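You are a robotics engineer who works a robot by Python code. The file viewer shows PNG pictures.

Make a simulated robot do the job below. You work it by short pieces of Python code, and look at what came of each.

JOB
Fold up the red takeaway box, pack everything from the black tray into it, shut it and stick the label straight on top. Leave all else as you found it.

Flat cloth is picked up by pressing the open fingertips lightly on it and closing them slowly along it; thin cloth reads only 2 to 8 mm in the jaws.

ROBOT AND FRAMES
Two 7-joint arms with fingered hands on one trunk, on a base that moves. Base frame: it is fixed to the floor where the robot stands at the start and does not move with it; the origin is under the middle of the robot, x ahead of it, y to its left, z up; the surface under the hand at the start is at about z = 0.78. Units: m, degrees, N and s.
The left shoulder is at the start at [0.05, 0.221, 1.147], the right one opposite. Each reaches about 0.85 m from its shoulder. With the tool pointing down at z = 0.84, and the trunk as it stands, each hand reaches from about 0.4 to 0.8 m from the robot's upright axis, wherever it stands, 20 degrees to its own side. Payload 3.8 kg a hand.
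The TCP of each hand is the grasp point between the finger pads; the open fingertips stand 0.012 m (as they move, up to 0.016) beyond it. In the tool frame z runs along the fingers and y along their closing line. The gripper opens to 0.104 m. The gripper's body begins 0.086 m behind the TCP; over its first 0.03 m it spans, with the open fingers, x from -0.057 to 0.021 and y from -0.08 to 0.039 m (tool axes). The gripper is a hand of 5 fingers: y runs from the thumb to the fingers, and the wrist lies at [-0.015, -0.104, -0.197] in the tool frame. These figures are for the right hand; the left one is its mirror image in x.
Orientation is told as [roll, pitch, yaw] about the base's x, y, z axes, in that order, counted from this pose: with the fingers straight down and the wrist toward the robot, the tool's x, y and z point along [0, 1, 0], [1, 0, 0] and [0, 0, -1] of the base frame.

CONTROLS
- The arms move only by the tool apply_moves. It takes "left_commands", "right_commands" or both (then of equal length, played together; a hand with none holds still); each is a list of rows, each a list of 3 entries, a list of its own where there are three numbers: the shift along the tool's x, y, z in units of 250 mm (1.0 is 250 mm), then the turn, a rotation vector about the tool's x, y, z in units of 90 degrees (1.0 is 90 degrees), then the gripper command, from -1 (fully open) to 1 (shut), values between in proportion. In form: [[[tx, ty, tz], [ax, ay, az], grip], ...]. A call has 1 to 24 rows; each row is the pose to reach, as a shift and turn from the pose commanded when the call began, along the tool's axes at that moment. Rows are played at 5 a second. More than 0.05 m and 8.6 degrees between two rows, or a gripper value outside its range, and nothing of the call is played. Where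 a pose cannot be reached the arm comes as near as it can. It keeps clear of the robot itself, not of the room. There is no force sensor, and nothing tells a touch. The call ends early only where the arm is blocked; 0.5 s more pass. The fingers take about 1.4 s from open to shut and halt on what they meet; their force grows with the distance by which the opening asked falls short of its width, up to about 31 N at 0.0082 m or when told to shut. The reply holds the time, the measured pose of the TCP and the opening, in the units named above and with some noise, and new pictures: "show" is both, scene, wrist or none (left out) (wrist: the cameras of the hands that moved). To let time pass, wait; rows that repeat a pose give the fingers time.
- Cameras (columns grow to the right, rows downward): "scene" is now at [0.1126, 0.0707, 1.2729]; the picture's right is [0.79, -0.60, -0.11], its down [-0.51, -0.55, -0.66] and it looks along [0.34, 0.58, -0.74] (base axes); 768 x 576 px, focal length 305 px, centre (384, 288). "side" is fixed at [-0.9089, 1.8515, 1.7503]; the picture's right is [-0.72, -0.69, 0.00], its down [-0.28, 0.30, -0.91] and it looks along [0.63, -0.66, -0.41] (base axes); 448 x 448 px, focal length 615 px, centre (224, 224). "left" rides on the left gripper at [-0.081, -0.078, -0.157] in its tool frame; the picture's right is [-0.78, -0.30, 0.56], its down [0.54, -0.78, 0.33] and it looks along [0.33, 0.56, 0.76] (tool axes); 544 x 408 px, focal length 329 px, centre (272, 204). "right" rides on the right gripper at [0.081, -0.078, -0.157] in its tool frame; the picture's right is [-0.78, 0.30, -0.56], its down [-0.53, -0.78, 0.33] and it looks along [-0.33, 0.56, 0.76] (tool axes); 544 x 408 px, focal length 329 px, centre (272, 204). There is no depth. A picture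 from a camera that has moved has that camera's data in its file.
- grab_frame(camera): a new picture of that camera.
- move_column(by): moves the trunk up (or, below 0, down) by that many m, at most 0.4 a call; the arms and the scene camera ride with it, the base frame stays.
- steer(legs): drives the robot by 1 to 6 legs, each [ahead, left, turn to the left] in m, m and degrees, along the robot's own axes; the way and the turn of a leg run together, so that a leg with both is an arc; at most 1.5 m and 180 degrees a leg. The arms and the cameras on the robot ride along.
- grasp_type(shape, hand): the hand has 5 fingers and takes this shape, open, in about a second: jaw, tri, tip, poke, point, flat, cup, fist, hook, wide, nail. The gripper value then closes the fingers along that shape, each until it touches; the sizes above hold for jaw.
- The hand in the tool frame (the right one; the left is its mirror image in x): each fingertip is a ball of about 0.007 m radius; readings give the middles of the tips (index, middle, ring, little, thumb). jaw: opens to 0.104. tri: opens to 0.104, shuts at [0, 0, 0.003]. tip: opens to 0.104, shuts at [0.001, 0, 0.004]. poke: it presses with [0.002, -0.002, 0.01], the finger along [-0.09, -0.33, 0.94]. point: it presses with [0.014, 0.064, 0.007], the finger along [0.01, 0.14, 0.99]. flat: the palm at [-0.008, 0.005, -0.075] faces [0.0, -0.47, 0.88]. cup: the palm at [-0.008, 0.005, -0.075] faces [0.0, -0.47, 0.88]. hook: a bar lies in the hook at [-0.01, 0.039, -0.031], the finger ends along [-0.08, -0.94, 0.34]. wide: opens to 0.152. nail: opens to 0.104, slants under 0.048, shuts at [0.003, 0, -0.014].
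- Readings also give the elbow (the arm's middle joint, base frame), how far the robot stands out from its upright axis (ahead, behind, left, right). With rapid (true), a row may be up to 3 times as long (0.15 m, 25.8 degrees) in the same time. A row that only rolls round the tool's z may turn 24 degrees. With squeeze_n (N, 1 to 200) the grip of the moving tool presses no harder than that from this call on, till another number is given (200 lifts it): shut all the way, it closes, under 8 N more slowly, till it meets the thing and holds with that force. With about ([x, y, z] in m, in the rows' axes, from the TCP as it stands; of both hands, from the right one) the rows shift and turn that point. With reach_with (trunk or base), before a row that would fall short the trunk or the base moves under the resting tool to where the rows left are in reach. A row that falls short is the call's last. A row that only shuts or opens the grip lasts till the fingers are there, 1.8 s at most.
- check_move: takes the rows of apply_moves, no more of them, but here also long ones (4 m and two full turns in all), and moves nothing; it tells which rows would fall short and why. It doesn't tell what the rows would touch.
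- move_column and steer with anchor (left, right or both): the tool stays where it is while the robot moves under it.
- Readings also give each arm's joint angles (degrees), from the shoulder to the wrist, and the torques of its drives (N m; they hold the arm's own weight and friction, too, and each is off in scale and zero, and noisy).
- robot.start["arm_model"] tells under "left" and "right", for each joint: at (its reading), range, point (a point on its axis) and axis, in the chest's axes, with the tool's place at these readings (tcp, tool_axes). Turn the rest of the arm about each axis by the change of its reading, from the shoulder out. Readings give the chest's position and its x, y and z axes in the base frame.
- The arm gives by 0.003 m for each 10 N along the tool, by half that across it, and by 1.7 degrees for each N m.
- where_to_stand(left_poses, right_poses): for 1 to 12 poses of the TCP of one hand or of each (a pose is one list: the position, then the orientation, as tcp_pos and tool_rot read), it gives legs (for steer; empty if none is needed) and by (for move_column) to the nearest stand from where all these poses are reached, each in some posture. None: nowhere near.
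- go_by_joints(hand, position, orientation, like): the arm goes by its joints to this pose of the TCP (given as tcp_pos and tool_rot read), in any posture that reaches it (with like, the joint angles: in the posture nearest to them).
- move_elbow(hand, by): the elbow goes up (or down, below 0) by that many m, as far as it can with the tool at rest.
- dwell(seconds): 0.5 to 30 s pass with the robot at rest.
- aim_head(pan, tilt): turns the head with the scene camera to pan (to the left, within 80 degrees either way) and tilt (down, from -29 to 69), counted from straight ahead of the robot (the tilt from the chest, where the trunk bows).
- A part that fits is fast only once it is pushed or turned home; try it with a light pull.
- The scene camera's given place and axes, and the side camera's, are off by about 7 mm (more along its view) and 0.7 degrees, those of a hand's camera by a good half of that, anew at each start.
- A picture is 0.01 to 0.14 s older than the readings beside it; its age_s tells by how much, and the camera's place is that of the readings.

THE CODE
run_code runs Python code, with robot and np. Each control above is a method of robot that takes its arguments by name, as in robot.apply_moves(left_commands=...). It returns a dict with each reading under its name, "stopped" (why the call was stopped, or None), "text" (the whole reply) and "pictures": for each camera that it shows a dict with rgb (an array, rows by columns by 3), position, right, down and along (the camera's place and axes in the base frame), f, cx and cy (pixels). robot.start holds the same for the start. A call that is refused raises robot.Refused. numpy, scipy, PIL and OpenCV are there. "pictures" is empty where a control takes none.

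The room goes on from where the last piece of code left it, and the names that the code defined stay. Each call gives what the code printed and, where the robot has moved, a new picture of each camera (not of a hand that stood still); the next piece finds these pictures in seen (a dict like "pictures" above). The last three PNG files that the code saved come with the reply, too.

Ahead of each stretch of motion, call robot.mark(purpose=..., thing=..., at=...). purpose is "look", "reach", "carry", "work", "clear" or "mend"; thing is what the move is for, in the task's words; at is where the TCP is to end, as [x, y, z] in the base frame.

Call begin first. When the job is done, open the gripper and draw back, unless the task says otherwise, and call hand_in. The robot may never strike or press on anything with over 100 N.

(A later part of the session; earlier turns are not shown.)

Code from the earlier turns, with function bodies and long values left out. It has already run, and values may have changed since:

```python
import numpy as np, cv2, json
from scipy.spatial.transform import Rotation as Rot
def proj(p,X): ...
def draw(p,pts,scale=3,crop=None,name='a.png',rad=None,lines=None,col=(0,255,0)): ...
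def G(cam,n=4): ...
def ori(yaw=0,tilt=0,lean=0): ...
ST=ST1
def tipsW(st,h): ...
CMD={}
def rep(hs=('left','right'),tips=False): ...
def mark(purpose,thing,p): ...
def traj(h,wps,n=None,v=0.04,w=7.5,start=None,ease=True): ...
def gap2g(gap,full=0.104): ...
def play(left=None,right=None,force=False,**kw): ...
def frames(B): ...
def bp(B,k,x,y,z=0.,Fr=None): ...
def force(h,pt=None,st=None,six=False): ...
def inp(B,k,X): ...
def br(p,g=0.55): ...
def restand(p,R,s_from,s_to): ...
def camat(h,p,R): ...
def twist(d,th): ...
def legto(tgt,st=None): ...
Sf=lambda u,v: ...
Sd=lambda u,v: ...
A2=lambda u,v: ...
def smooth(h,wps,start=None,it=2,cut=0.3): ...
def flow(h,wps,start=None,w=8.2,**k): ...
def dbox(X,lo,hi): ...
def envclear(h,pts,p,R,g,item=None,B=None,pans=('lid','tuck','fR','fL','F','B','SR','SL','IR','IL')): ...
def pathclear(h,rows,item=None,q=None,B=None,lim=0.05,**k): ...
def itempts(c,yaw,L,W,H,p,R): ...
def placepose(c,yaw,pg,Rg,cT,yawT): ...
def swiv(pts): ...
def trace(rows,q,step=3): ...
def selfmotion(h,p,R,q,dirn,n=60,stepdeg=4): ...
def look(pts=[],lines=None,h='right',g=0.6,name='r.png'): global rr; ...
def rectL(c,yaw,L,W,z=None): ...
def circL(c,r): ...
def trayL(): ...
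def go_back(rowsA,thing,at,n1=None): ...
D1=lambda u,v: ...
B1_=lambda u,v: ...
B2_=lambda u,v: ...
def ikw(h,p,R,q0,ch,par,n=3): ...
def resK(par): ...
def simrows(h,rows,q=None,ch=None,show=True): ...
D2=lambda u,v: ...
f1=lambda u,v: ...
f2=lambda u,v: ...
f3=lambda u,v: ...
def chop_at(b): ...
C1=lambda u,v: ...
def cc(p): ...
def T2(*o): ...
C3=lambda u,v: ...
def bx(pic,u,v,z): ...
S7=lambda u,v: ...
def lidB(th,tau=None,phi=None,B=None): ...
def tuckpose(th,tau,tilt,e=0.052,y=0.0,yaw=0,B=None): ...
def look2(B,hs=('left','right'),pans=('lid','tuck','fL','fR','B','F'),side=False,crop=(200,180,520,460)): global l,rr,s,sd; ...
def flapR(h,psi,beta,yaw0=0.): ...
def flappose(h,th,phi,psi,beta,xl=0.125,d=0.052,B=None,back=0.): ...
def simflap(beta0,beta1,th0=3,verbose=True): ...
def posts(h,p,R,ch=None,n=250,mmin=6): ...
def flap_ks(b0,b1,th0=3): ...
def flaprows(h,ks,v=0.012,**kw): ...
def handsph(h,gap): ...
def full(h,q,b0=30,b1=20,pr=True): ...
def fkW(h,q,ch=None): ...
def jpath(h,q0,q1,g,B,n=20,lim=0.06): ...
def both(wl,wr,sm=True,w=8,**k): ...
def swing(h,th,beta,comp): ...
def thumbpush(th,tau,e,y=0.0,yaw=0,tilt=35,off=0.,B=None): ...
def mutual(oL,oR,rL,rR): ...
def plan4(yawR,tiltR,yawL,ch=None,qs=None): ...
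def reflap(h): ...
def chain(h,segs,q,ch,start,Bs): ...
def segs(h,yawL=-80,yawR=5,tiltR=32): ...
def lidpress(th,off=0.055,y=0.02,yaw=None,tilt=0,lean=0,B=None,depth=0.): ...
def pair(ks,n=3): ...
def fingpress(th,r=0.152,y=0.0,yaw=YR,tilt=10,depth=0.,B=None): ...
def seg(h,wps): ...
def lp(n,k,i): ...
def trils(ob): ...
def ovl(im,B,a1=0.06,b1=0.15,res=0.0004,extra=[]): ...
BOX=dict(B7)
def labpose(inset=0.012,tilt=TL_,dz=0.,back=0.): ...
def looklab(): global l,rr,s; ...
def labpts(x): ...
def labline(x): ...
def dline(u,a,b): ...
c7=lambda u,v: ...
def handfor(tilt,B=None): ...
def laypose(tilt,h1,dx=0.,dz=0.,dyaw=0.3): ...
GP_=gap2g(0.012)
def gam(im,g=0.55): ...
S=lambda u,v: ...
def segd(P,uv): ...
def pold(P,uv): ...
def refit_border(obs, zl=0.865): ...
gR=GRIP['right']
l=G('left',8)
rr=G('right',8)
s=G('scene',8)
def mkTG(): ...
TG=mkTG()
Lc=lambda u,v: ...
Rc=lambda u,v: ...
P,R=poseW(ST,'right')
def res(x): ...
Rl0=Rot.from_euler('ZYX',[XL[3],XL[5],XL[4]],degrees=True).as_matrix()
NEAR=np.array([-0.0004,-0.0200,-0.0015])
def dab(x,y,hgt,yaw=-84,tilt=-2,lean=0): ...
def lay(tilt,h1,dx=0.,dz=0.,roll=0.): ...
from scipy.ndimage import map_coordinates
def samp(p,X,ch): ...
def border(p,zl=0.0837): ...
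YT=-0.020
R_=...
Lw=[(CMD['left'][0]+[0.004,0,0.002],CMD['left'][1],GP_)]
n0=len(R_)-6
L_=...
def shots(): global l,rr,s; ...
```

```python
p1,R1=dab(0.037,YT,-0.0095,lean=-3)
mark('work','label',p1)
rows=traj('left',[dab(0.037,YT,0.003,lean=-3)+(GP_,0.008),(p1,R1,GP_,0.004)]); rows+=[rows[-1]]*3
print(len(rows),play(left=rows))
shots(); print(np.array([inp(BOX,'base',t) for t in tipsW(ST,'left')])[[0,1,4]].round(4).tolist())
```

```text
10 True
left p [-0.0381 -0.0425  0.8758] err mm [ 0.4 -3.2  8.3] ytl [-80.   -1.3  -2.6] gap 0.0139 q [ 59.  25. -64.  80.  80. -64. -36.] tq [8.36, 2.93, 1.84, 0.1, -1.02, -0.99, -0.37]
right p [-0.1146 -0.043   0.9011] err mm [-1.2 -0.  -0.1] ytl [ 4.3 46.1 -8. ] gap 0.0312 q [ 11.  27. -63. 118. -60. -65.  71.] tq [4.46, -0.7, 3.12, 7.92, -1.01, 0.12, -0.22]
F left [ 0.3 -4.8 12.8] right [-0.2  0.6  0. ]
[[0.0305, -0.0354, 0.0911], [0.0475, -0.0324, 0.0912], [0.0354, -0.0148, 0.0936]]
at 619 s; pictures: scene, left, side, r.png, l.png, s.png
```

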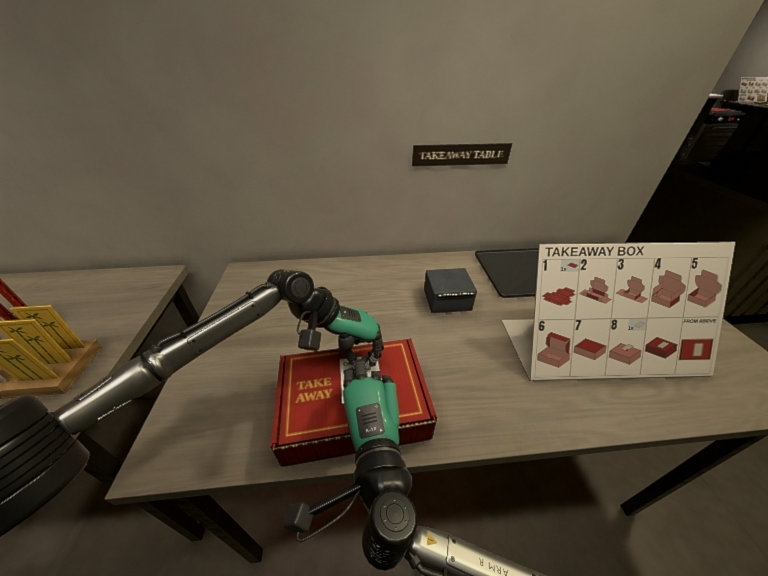

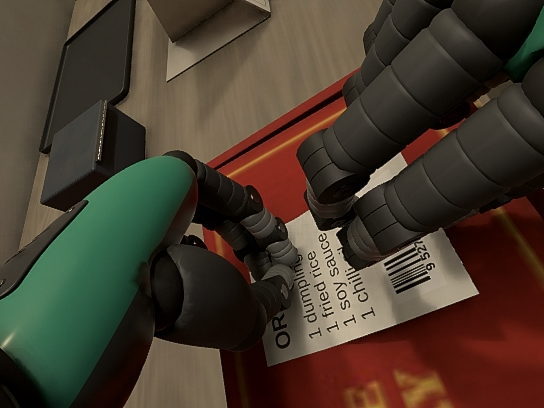

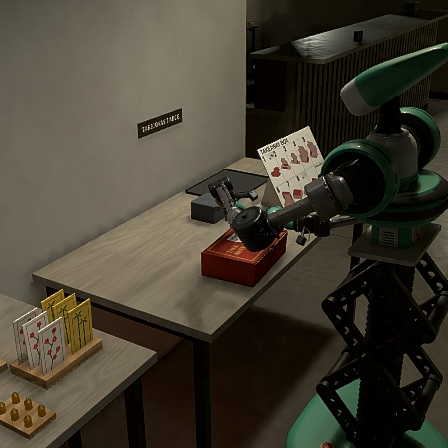

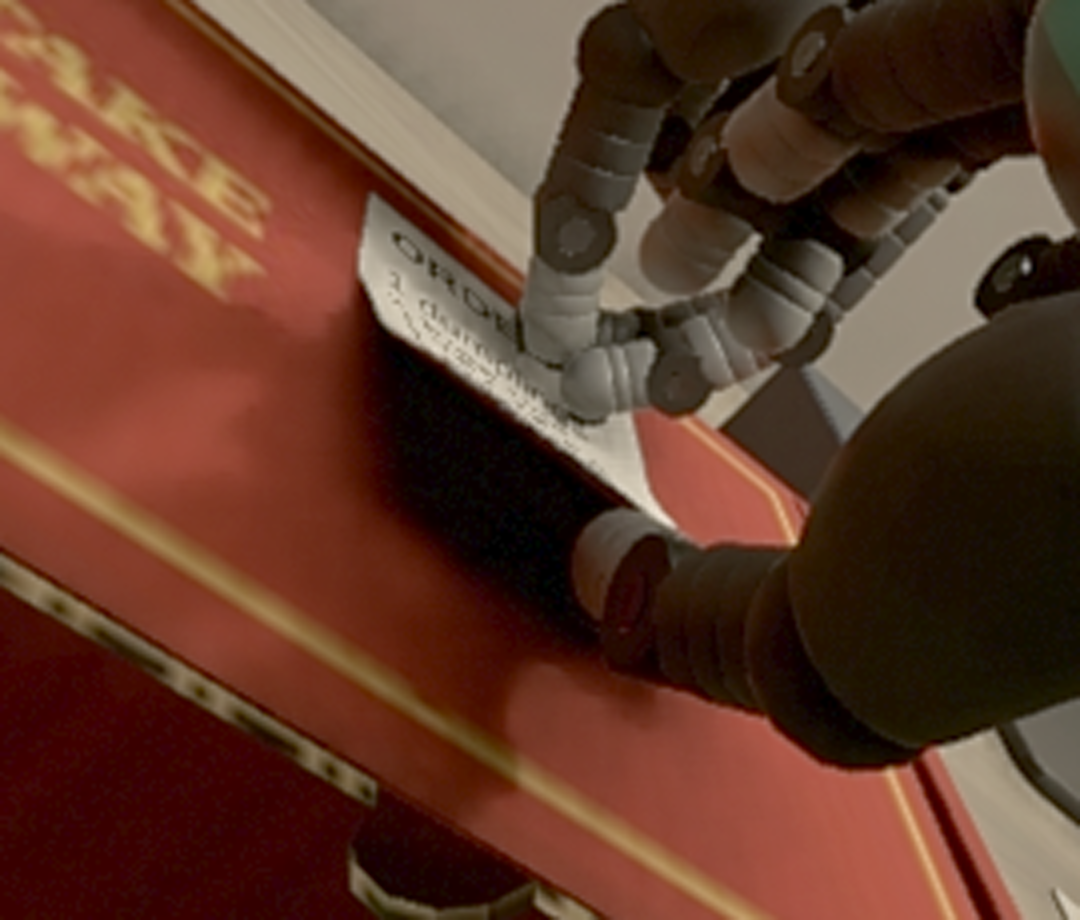

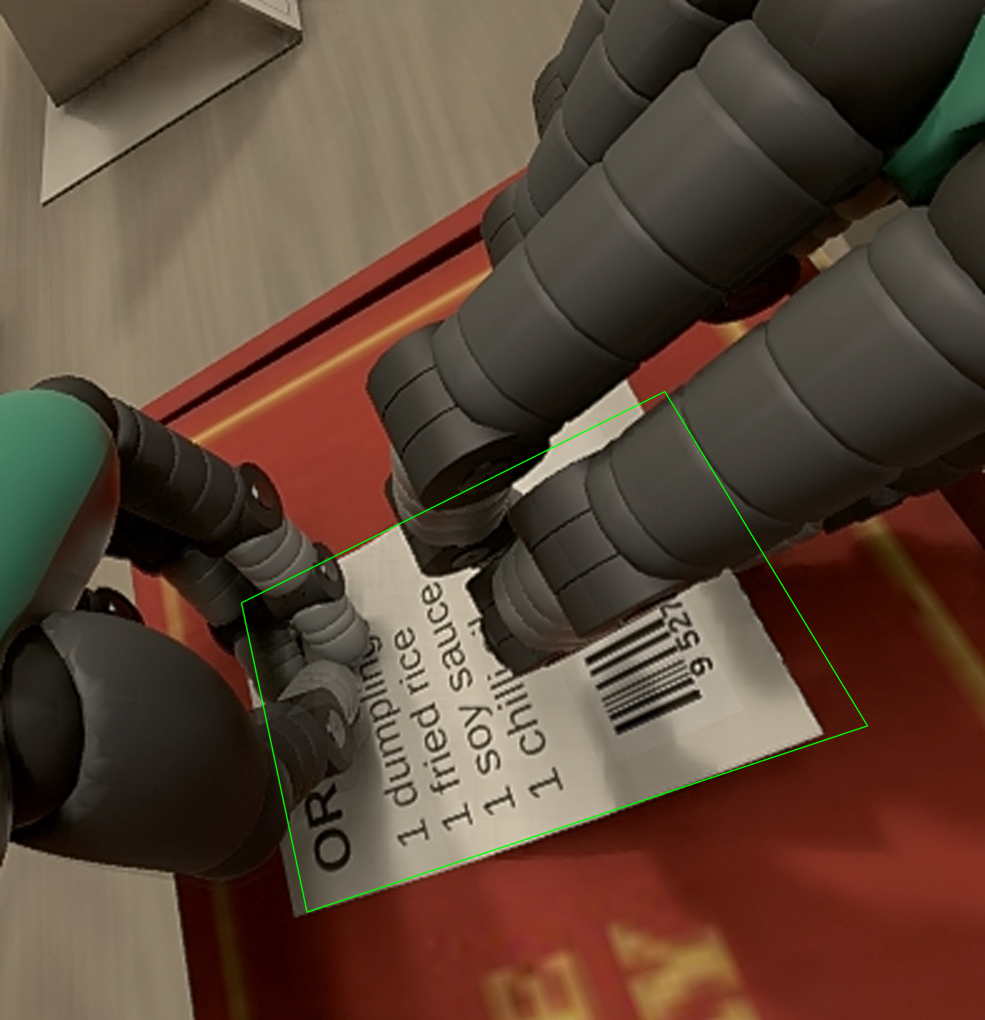

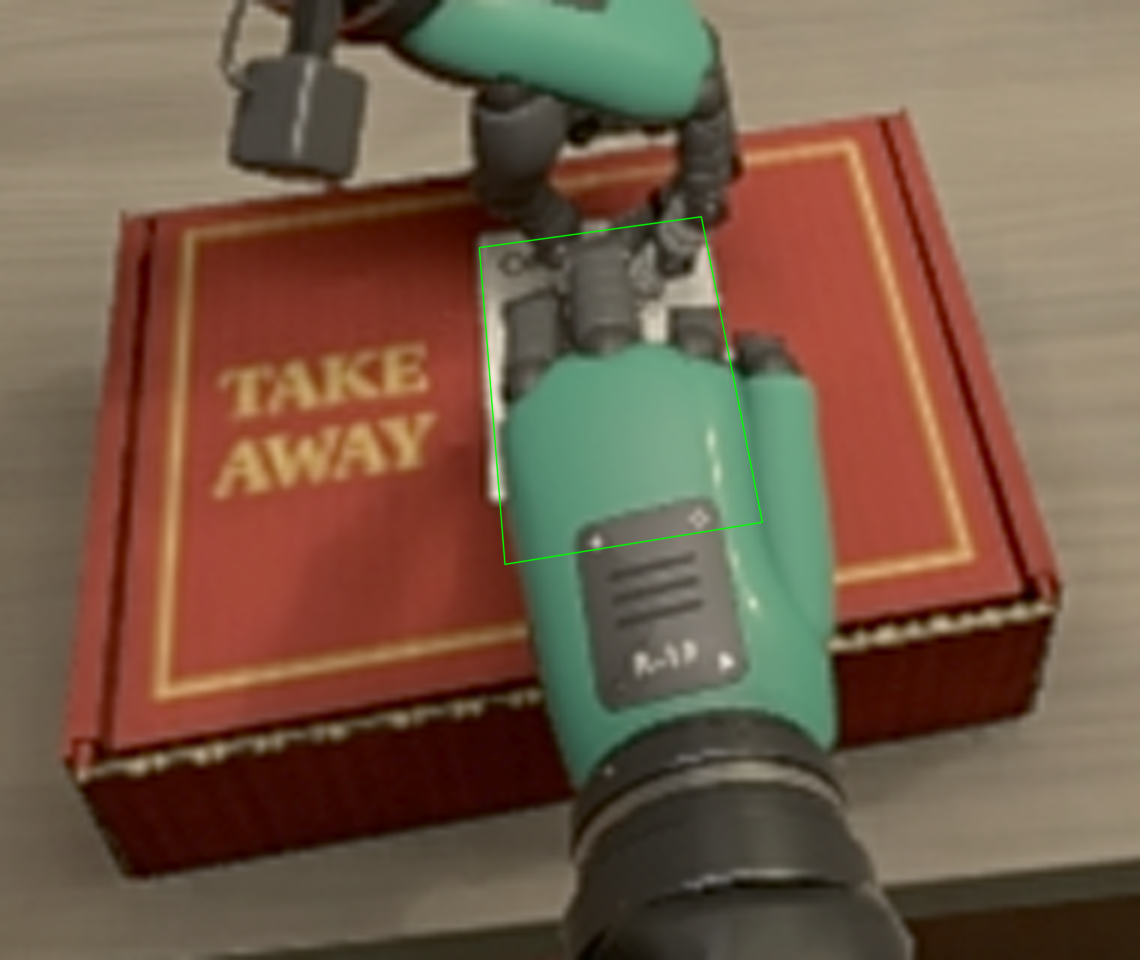

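```python
P,R=CMD['right']; back=Rot.from_euler('z',BOX['yaw'],degrees=True).apply([-1,0,0]); up=np.array([0,0,1.])
pe=P+back*0.014
R_=traj('right',[(pe,R,gR,0.004)])
mark('clear','label',pe)
print(len(R_),play(right=R_))
shots()
```

```text
5 True
left p [-0.0398 -0.0405  0.8766] err mm [-1.3 -1.2  9.1] ytl [-79.7  -1.4  -2.6] gap 0.0111 q [ 59.  25. -64.  80.  80. -65. -36.] tq [7.34, 0.42, 0.76, 1.2, -0.5, -0.05, -0.21]
right p [-0.1264 -0.0425  0.9006] err mm [ 1.   1.5 -0.6] ytl [ 4.1 46.1 -8.2] gap 0.0292 q [ 10.  28. -64. 120. -62. -65.  71.] tq [4.22, -0.65, 2.38, 7.9, -0.98, 0.31, -0.13]
F left [-0.7  2.1 16. ] right [-0.3 -0.5  0.1]
at 621 s; pictures: scene, right, left, side, r.png, l.png, s.png
```

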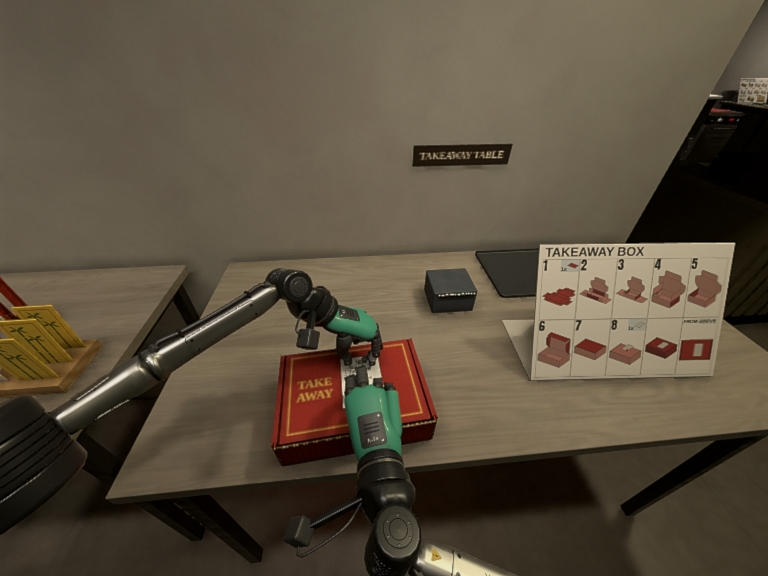

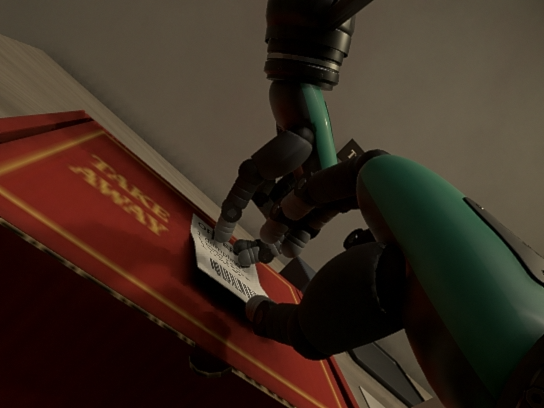

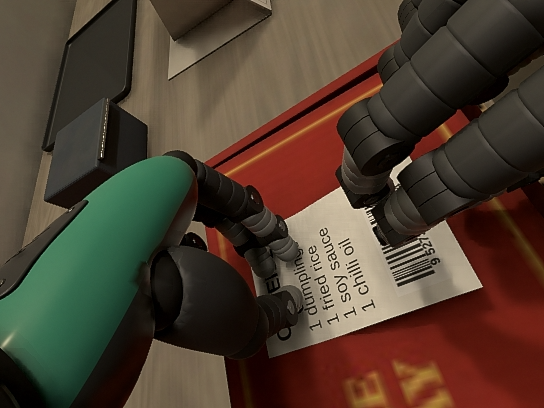

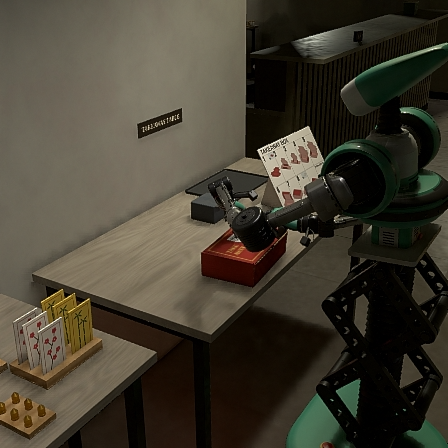

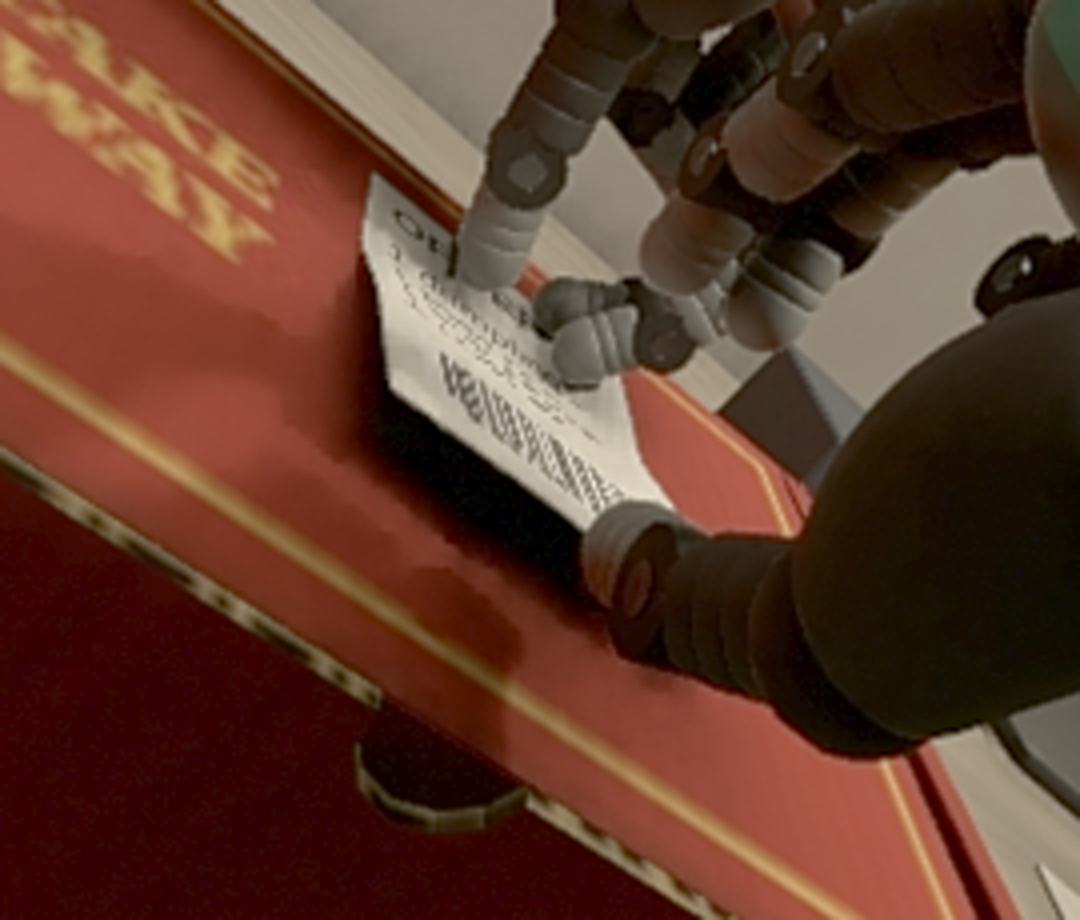

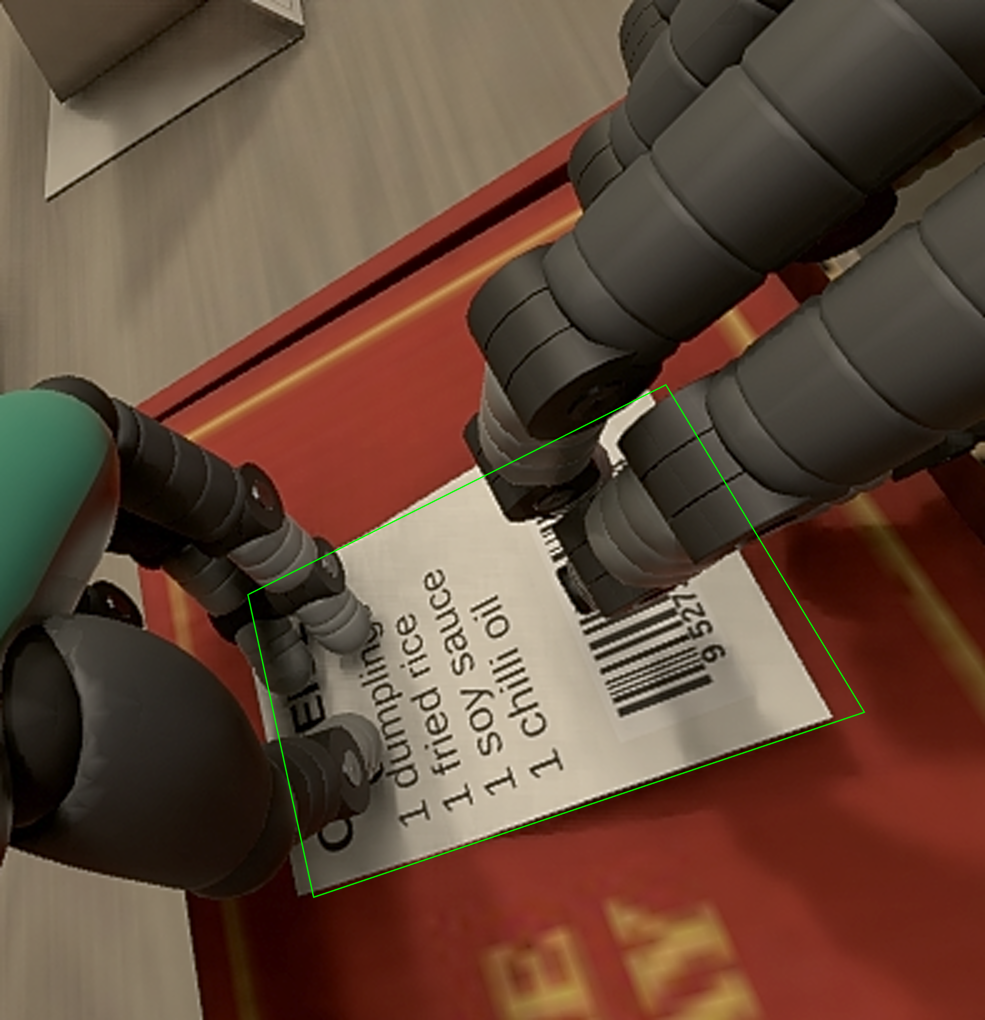

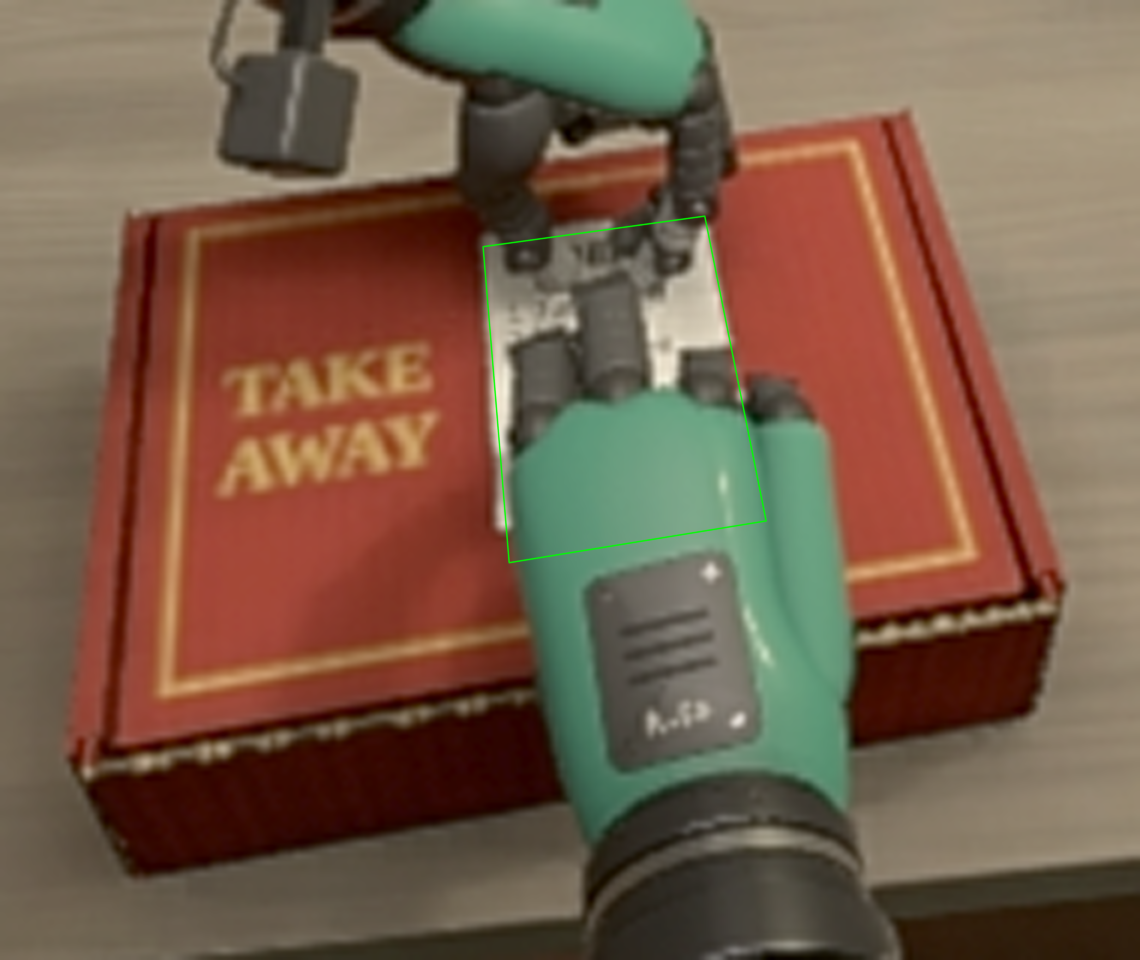

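```python
P,R=CMD['right']
pe=P+back*0.018+up*0.001
R_=traj('right',[(pe,R,gR,0.005)])
mark('clear','label',pe)
print(len(R_),play(right=R_))
shots()
```

```text
5 True
left p [-0.0398 -0.0406  0.8762] err mm [-1.3 -1.3  8.7] ytl [-79.8  -1.4  -2.4] gap 0.0125 q [ 59.  25. -64.  80.  80. -65. -36.] tq [7.66, 0.07, 0.84, 1.58, -0.51, -0.04, -0.18]
right p [-0.1445 -0.0451  0.9022] err mm [0.8 0.3 0. ] ytl [ 4.3 46.1 -8.2] gap 0.0292 q [  8.  28. -65. 122. -64. -67.  71.] tq [3.79, -1.07, 2.2, 7.83, -0.95, 0.36, -0.16]
F left [-0.7  2.1 15.6] right [-0.8 -0.8  0.4]
at 622 s; pictures: scene, right, side, r.png, l.png, s.png
```

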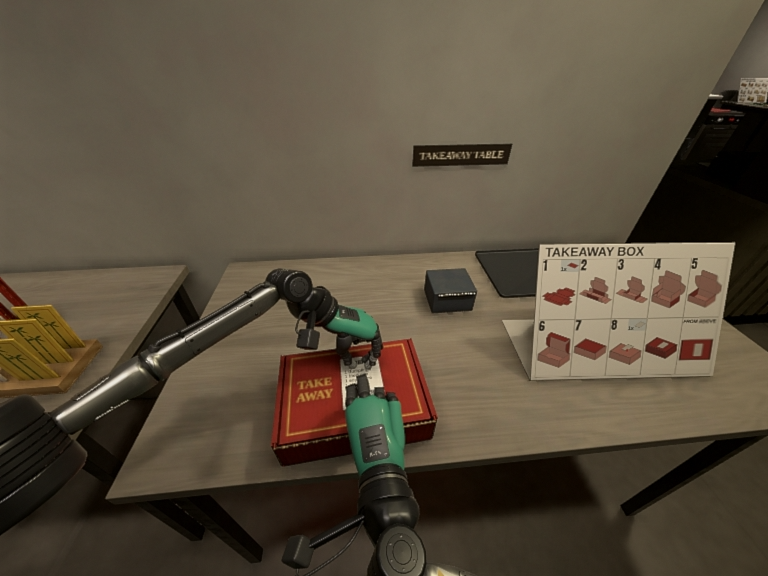

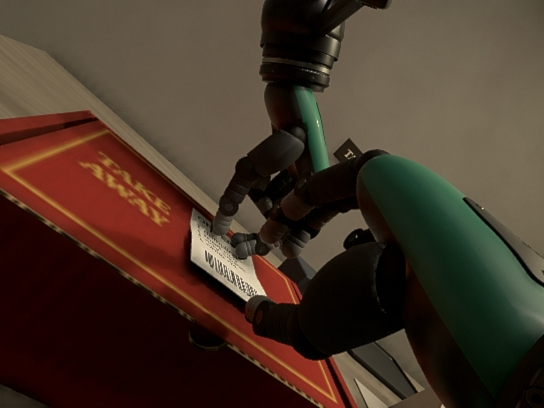

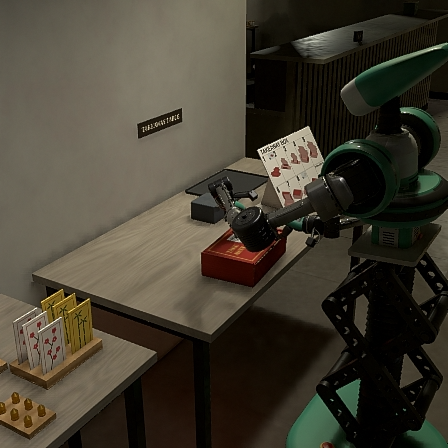

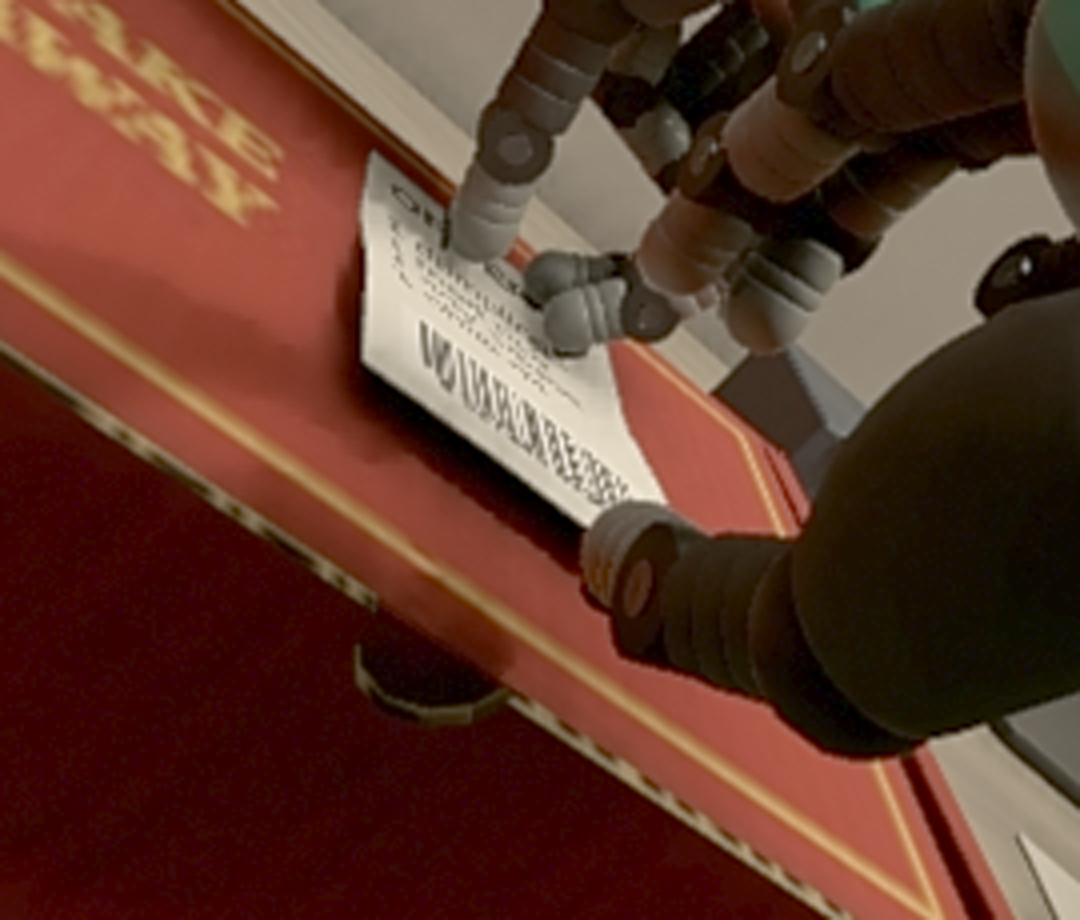

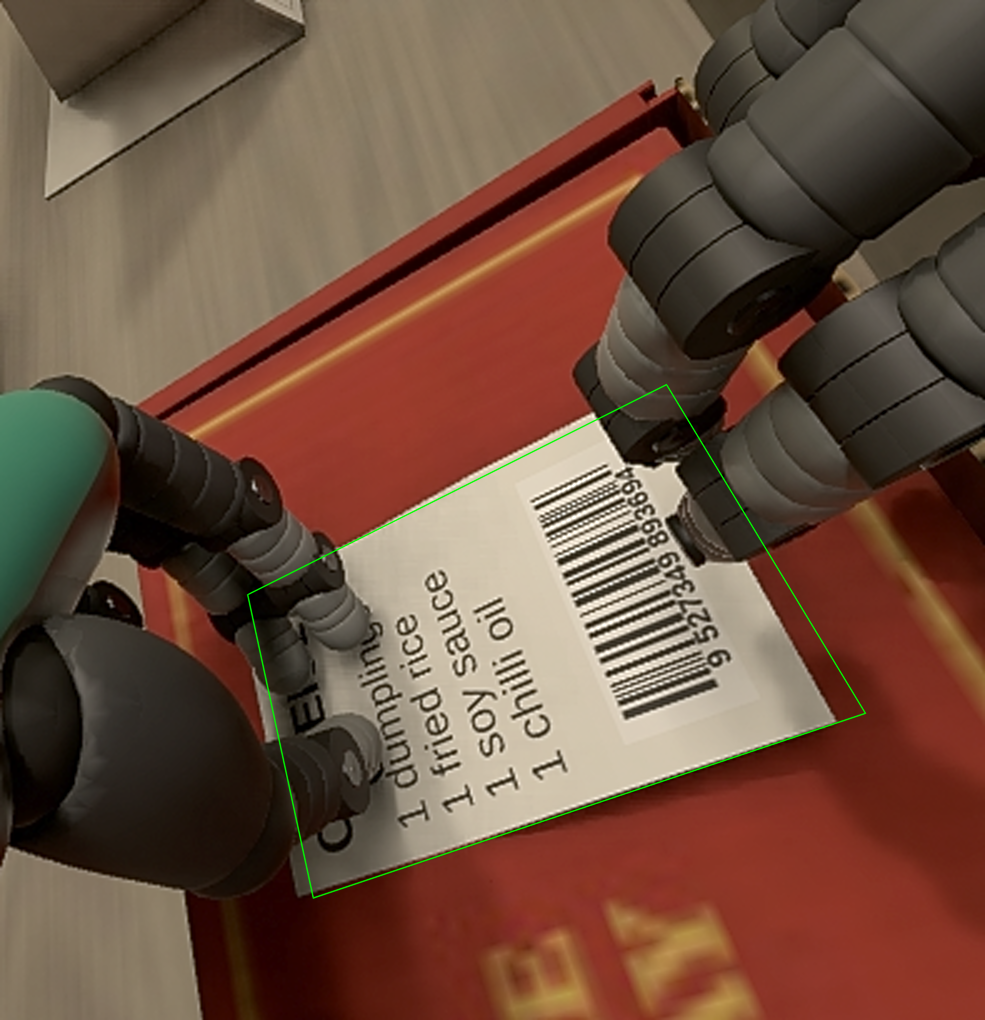

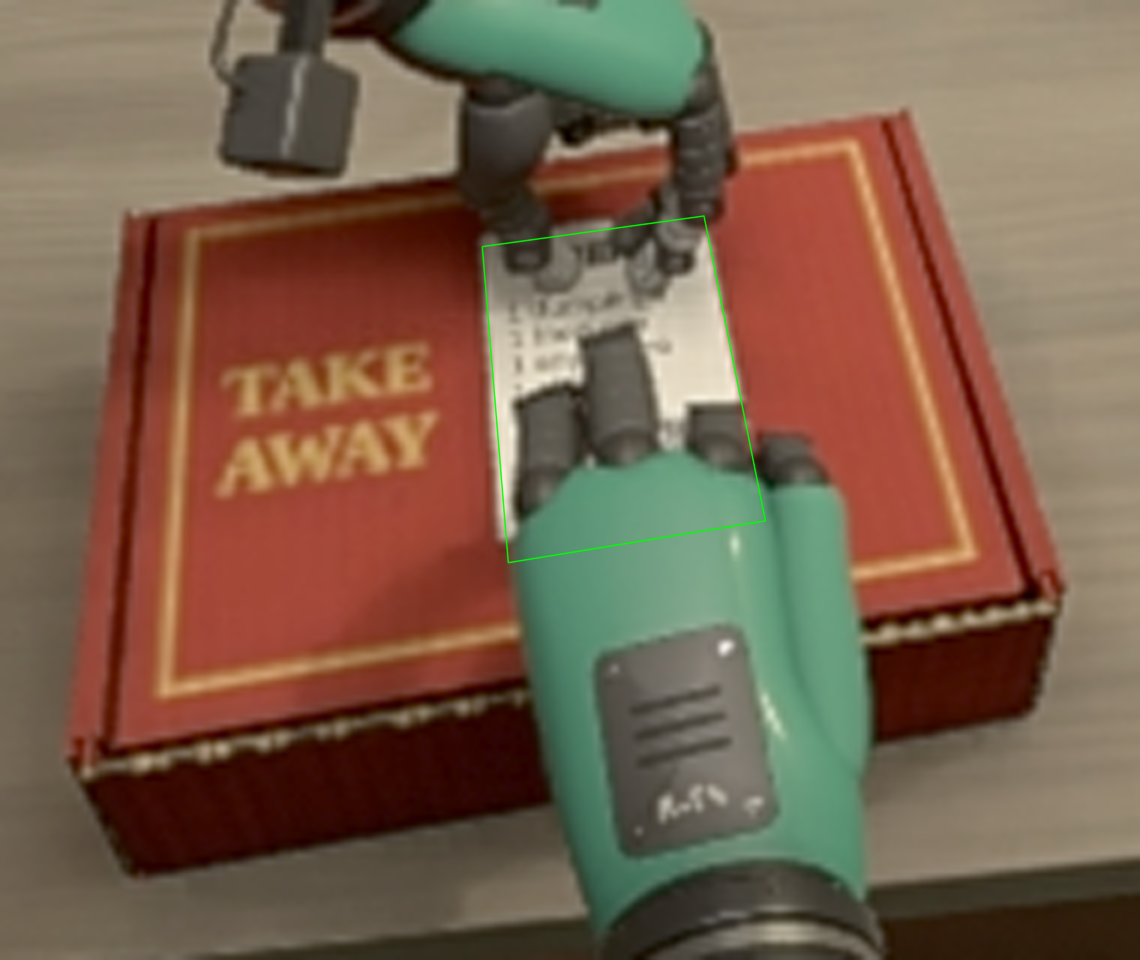

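```python
P,R=CMD['right']
pe=np.array([-0.205,-0.20,0.965])
R_=flow('right',[(P+back*0.025+up*0.02+[0,-0.008,0],R,gR,0.016),(pe,ori(6,46,0),-1,0.03)])
p1,R1=dab(0.0,YT+0.003,-0.0095,lean=-1)
L_=traj('left',[dab(0.037,YT,0.002,lean=-3)+(GP_,0.007)],ease=False)
L_+=traj('left',smooth('left',[dab(0.034,YT,0.014,lean=-3)+(GP_,0.012),dab(0.002,YT+0.003,0.016,lean=-1)+(GP_,0.014),dab(0.0,YT+0.003,0.004,lean=-1)+(GP_,0.008)],start=L_[-1]),start=L_[-1],ease=False)
L_+=traj('left',[(p1,R1,GP_,0.004)],start=L_[-1],ease=False); L_+=[L_[-1]]*3
N=max(len(L_),len(R_)); R_+=[R_[-1]]*(N-len(R_)); L_+=[L_[-1]]*(N-len(L_))
print(N,mutual(simrows('left',L_),simrows('right',R_),L_,R_)); pathclear('right',R_,B=BOX,lim=0.06)
for r_ in L_: print(inp(BOX,'base',r_[0]).round(4))
```

```text
left 14 rows worst [0. 0.] margin 48 q [ 56.  30. -66.  91.  75. -62. -29.] elbow [-0.29  0.31  1.07]
right 14 rows worst [0.078 9.697] margin 2 q [ -8.  79. -52. 142. -62. -67. 103.] elbow [-0.52 -0.54  1.14]
14 (np.float64(0.055), 0, (np.int64(19), np.int64(23)))
right 14 rows worst [0.078 9.697] margin 2 q [ -8.  79. -52. 142. -62. -67. 103.] elbow [-0.52 -0.54  1.14]
   wrist 0.26..0.34 max dq 11 {'lid': (0.019, 't0', 0), 'tuck': (0.021, 't0', 0), 'F': (0.019, 't0', 0)}
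[ 0.0372 -0.0201  0.0917]
[ 0.0372 -0.0201  0.0975]
[ 0.0308 -0.0197  0.1076]
[ 0.0177 -0.0186  0.1105]
[ 0.0091 -0.0178  0.11  ]
[ 0.0024 -0.0172  0.1066]
[ 0.0001 -0.0171  0.0995]
[ 0.0001 -0.0171  0.0961]
[ 0.0001 -0.0171  0.0927]
[ 0.0001 -0.0171  0.0894]
[ 0.0001 -0.0171  0.086 ]
[ 0.0001 -0.0171  0.086 ]
[ 0.0001 -0.0171  0.086 ]
[ 0.0001 -0.0171  0.086 ]
at 622 s; pictures: none, as the robot has not moved
```

```python
for pe,Re in[(np.array([-0.14,-0.24,0.95]),ori(8,46,0)),(np.array([-0.13,-0.25,0.96]),ori(15,50,0)),(np.array([-0.15,-0.23,0.94]),ori(12,52,0))]:
    R_=flow('right',[(P+back*0.012+up*0.022+[0,-0.02,0],R,gR,0.016),(pe,Re,-1,0.032)])
    N=max(len(L_),len(R_)); R_+=[R_[-1]]*(N-len(R_))
    print(N,mutual(simrows('left',L_,show=False),simrows('right',R_,show=False),L_,R_)); pathclear('right',R_,B=BOX,lim=0.08)
```

```text
14 (np.float64(0.054), 0, (np.int64(19), np.int64(23)))
right 14 rows worst [0. 0.] margin 3 q [ -3.  81. -43. 141. -55. -55. 111.] elbow [-0.5  -0.54  1.15]
   wrist 0.27..0.34 max dq 11 {'lid': (0.02, 't0', 0), 'tuck': (0.022, 't0', 0), 'fR': (0.045, 't0', 4), 'F': (0.021, 't0', 0), 'SR': (0.037, 't0', 4), 'IR': (0.039, 't0', 4)}
14 (np.float64(0.054), 0, (np.int64(19), np.int64(23)))
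right 14 rows worst [0. 0.] margin 5 q [ -2.  87. -43. 137. -66. -49. 127.] elbow [-0.5  -0.54  1.18]
   wrist 0.27..0.34 max dq 13 {'lid': (0.019, 't0', 0), 'tuck': (0.021, 't0', 0), 'fR': (0.044, 't0', 4), 'F': (0.021, 't0', 0), 'SR': (0.04, 't0', 4), 'IR': (0.039, 't0', 4)}
14 (np.float64(0.054), 0, (np.int64(19), np.int64(23)))
right 14 rows worst [0. 0.] margin 6 q [ -3.  79. -49. 136. -71. -55. 121.] elbow [-0.51 -0.54  1.14]
   wrist 0.28..0.34 max dq 12 {'lid': (0.02, 't0', 0), 'tuck': (0.021, 't0', 0), 'fR': (0.04, 't0', 4), 'F': (0.021, 't0', 0), 'SR': (0.033, 't0', 4), 'IR': (0.034, 't0', 4)}
at 622 s; pictures: none, as the robot has not moved
```

```python
for pe,Re in[(np.array([-0.085,-0.225,0.93]),ori(20,44,0)),(np.array([-0.07,-0.24,0.93]),ori(15,40,0))]:
    R_=flow('right',[(P+back*0.004+up*0.022+[0,-0.03,0],R,gR,0.018),(np.array([-0.125,-0.15,0.932]),ori(12,45,-3),-0.2,0.03),(pe,Re,-1,0.025)])
    N=max(len(L_),len(R_)); R_+=[R_[-1]]*(N-len(R_))
    print(N,mutual(simrows('left',L_,show=False),simrows('right',R_,show=False),L_,R_)); pathclear('right',R_,B=BOX,lim=0.08)
```

```text
14 (np.float64(0.046), 3, (np.int64(24), np.int64(21)))
right 14 rows worst [0. 0.] margin 9 q [  5.  74. -41. 128. -53. -30. 112.] elbow [-0.49 -0.53  1.12]
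   wrist 0.29..0.34 max dq 8 {'lid': (0.02, 't0', 0), 'tuck': (0.022, 't0', 0), 'fR': (0.032, 't0', 4), 'F': (0.021, 't0', 0), 'SR': (0.028, 't0', 5), 'IR': (0.029, 't0', 4)}
14 (np.float64(0.045), 3, (np.int64(24), np.int64(21)))
right 14 rows worst [0. 0.] margin 9 q [  9.  73. -42. 128. -37. -33.  99.] elbow [-0.49 -0.53  1.12]
   wrist 0.29..0.34 max dq 8 {'lid': (0.02, 't0', 0), 'tuck': (0.022, 't0', 0), 'fR': (0.033, 't0', 4), 'F': (0.021, 't0', 0), 'SR': (0.028, 't0', 5), 'IR': (0.03, 't0', 4)}
at 622 s; pictures: none, as the robot has not moved
```

```python
pe=np.array([-0.212,-0.075,0.922])
R_=flow('right',[(P+back*0.025+up*0.010+[0,-0.008,0],ori(4,50,-5),gR,0.014),(pe,ori(4,59,0),gap2g(0.05),0.016)])
N=max(len(L_),len(R_)); R_+=[R_[-1]]*(N-len(R_))
print(N,mutual(simrows('left',L_,show=False),simrows('right',R_,show=False),L_,R_)); pathclear('right',R_,B=BOX,lim=0.08)
a=[dab(-0.04,YT,-0.0095)+(GP_,)]; print(mutual(simrows('left',a),simrows('right',R_,show=False)[-1:],a,R_[-1:]))
mark('work','label',p1)
print(play(left=L_,right=R_))
shots(); print(np.array([inp(BOX,'base',t) for t in tipsW(ST,'left')])[[0,1,4]].round(4).tolist())
```

```text
14 (np.float64(0.057), 0, (np.int64(19), np.int64(23)))
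right 14 rows worst [0. 0.] margin 17 q [ -0.  40. -71. 127. -89. -71.  95.] elbow [-0.52 -0.42  0.98]
   wrist 0.33..0.35 max dq 6 {'lid': (0.016, 't0', 0), 'tuck': (0.018, 't0', 0), 'F': (0.017, 't0', 0)}
left 1 rows worst [0. 0.] margin 43 q [ 54.  34. -68. 101.  70. -61. -22.] elbow [-0.3   0.33  1.06]
(np.float64(0.048), 0, (np.int64(44), np.int64(20)))
True
left p [-0.077  -0.0425  0.8759] err mm [-1.2 -3.2  8.4] ytl [-79.6  -1.2  -1. ] gap 0.0125 q [ 57.  31. -66.  92.  76. -62. -29.] tq [7.5, 2.43, 1.74, 0.69, -0.83, -0.43, -0.38]
right p [-0.2128 -0.0753  0.9204] err mm [-0.8 -0.3 -1.6] ytl [ 4.2 58.6 -0.3] gap 0.0494 q [  0.  40. -72. 127. -89. -71.  94.] tq [1.12, 2.43, 1.42, 8.0, -1.03, 0.05, -0.14]
F left [-1.6 -1.  14.5] right [ 0.4 -0.3  0.1]
[[-0.0091, -0.0329, 0.0905], [0.0083, -0.032, 0.0918], [-0.0027, -0.0061, 0.0919]]
at 625 s; pictures: scene, right, left, side, r.png, l.png, s.png
```

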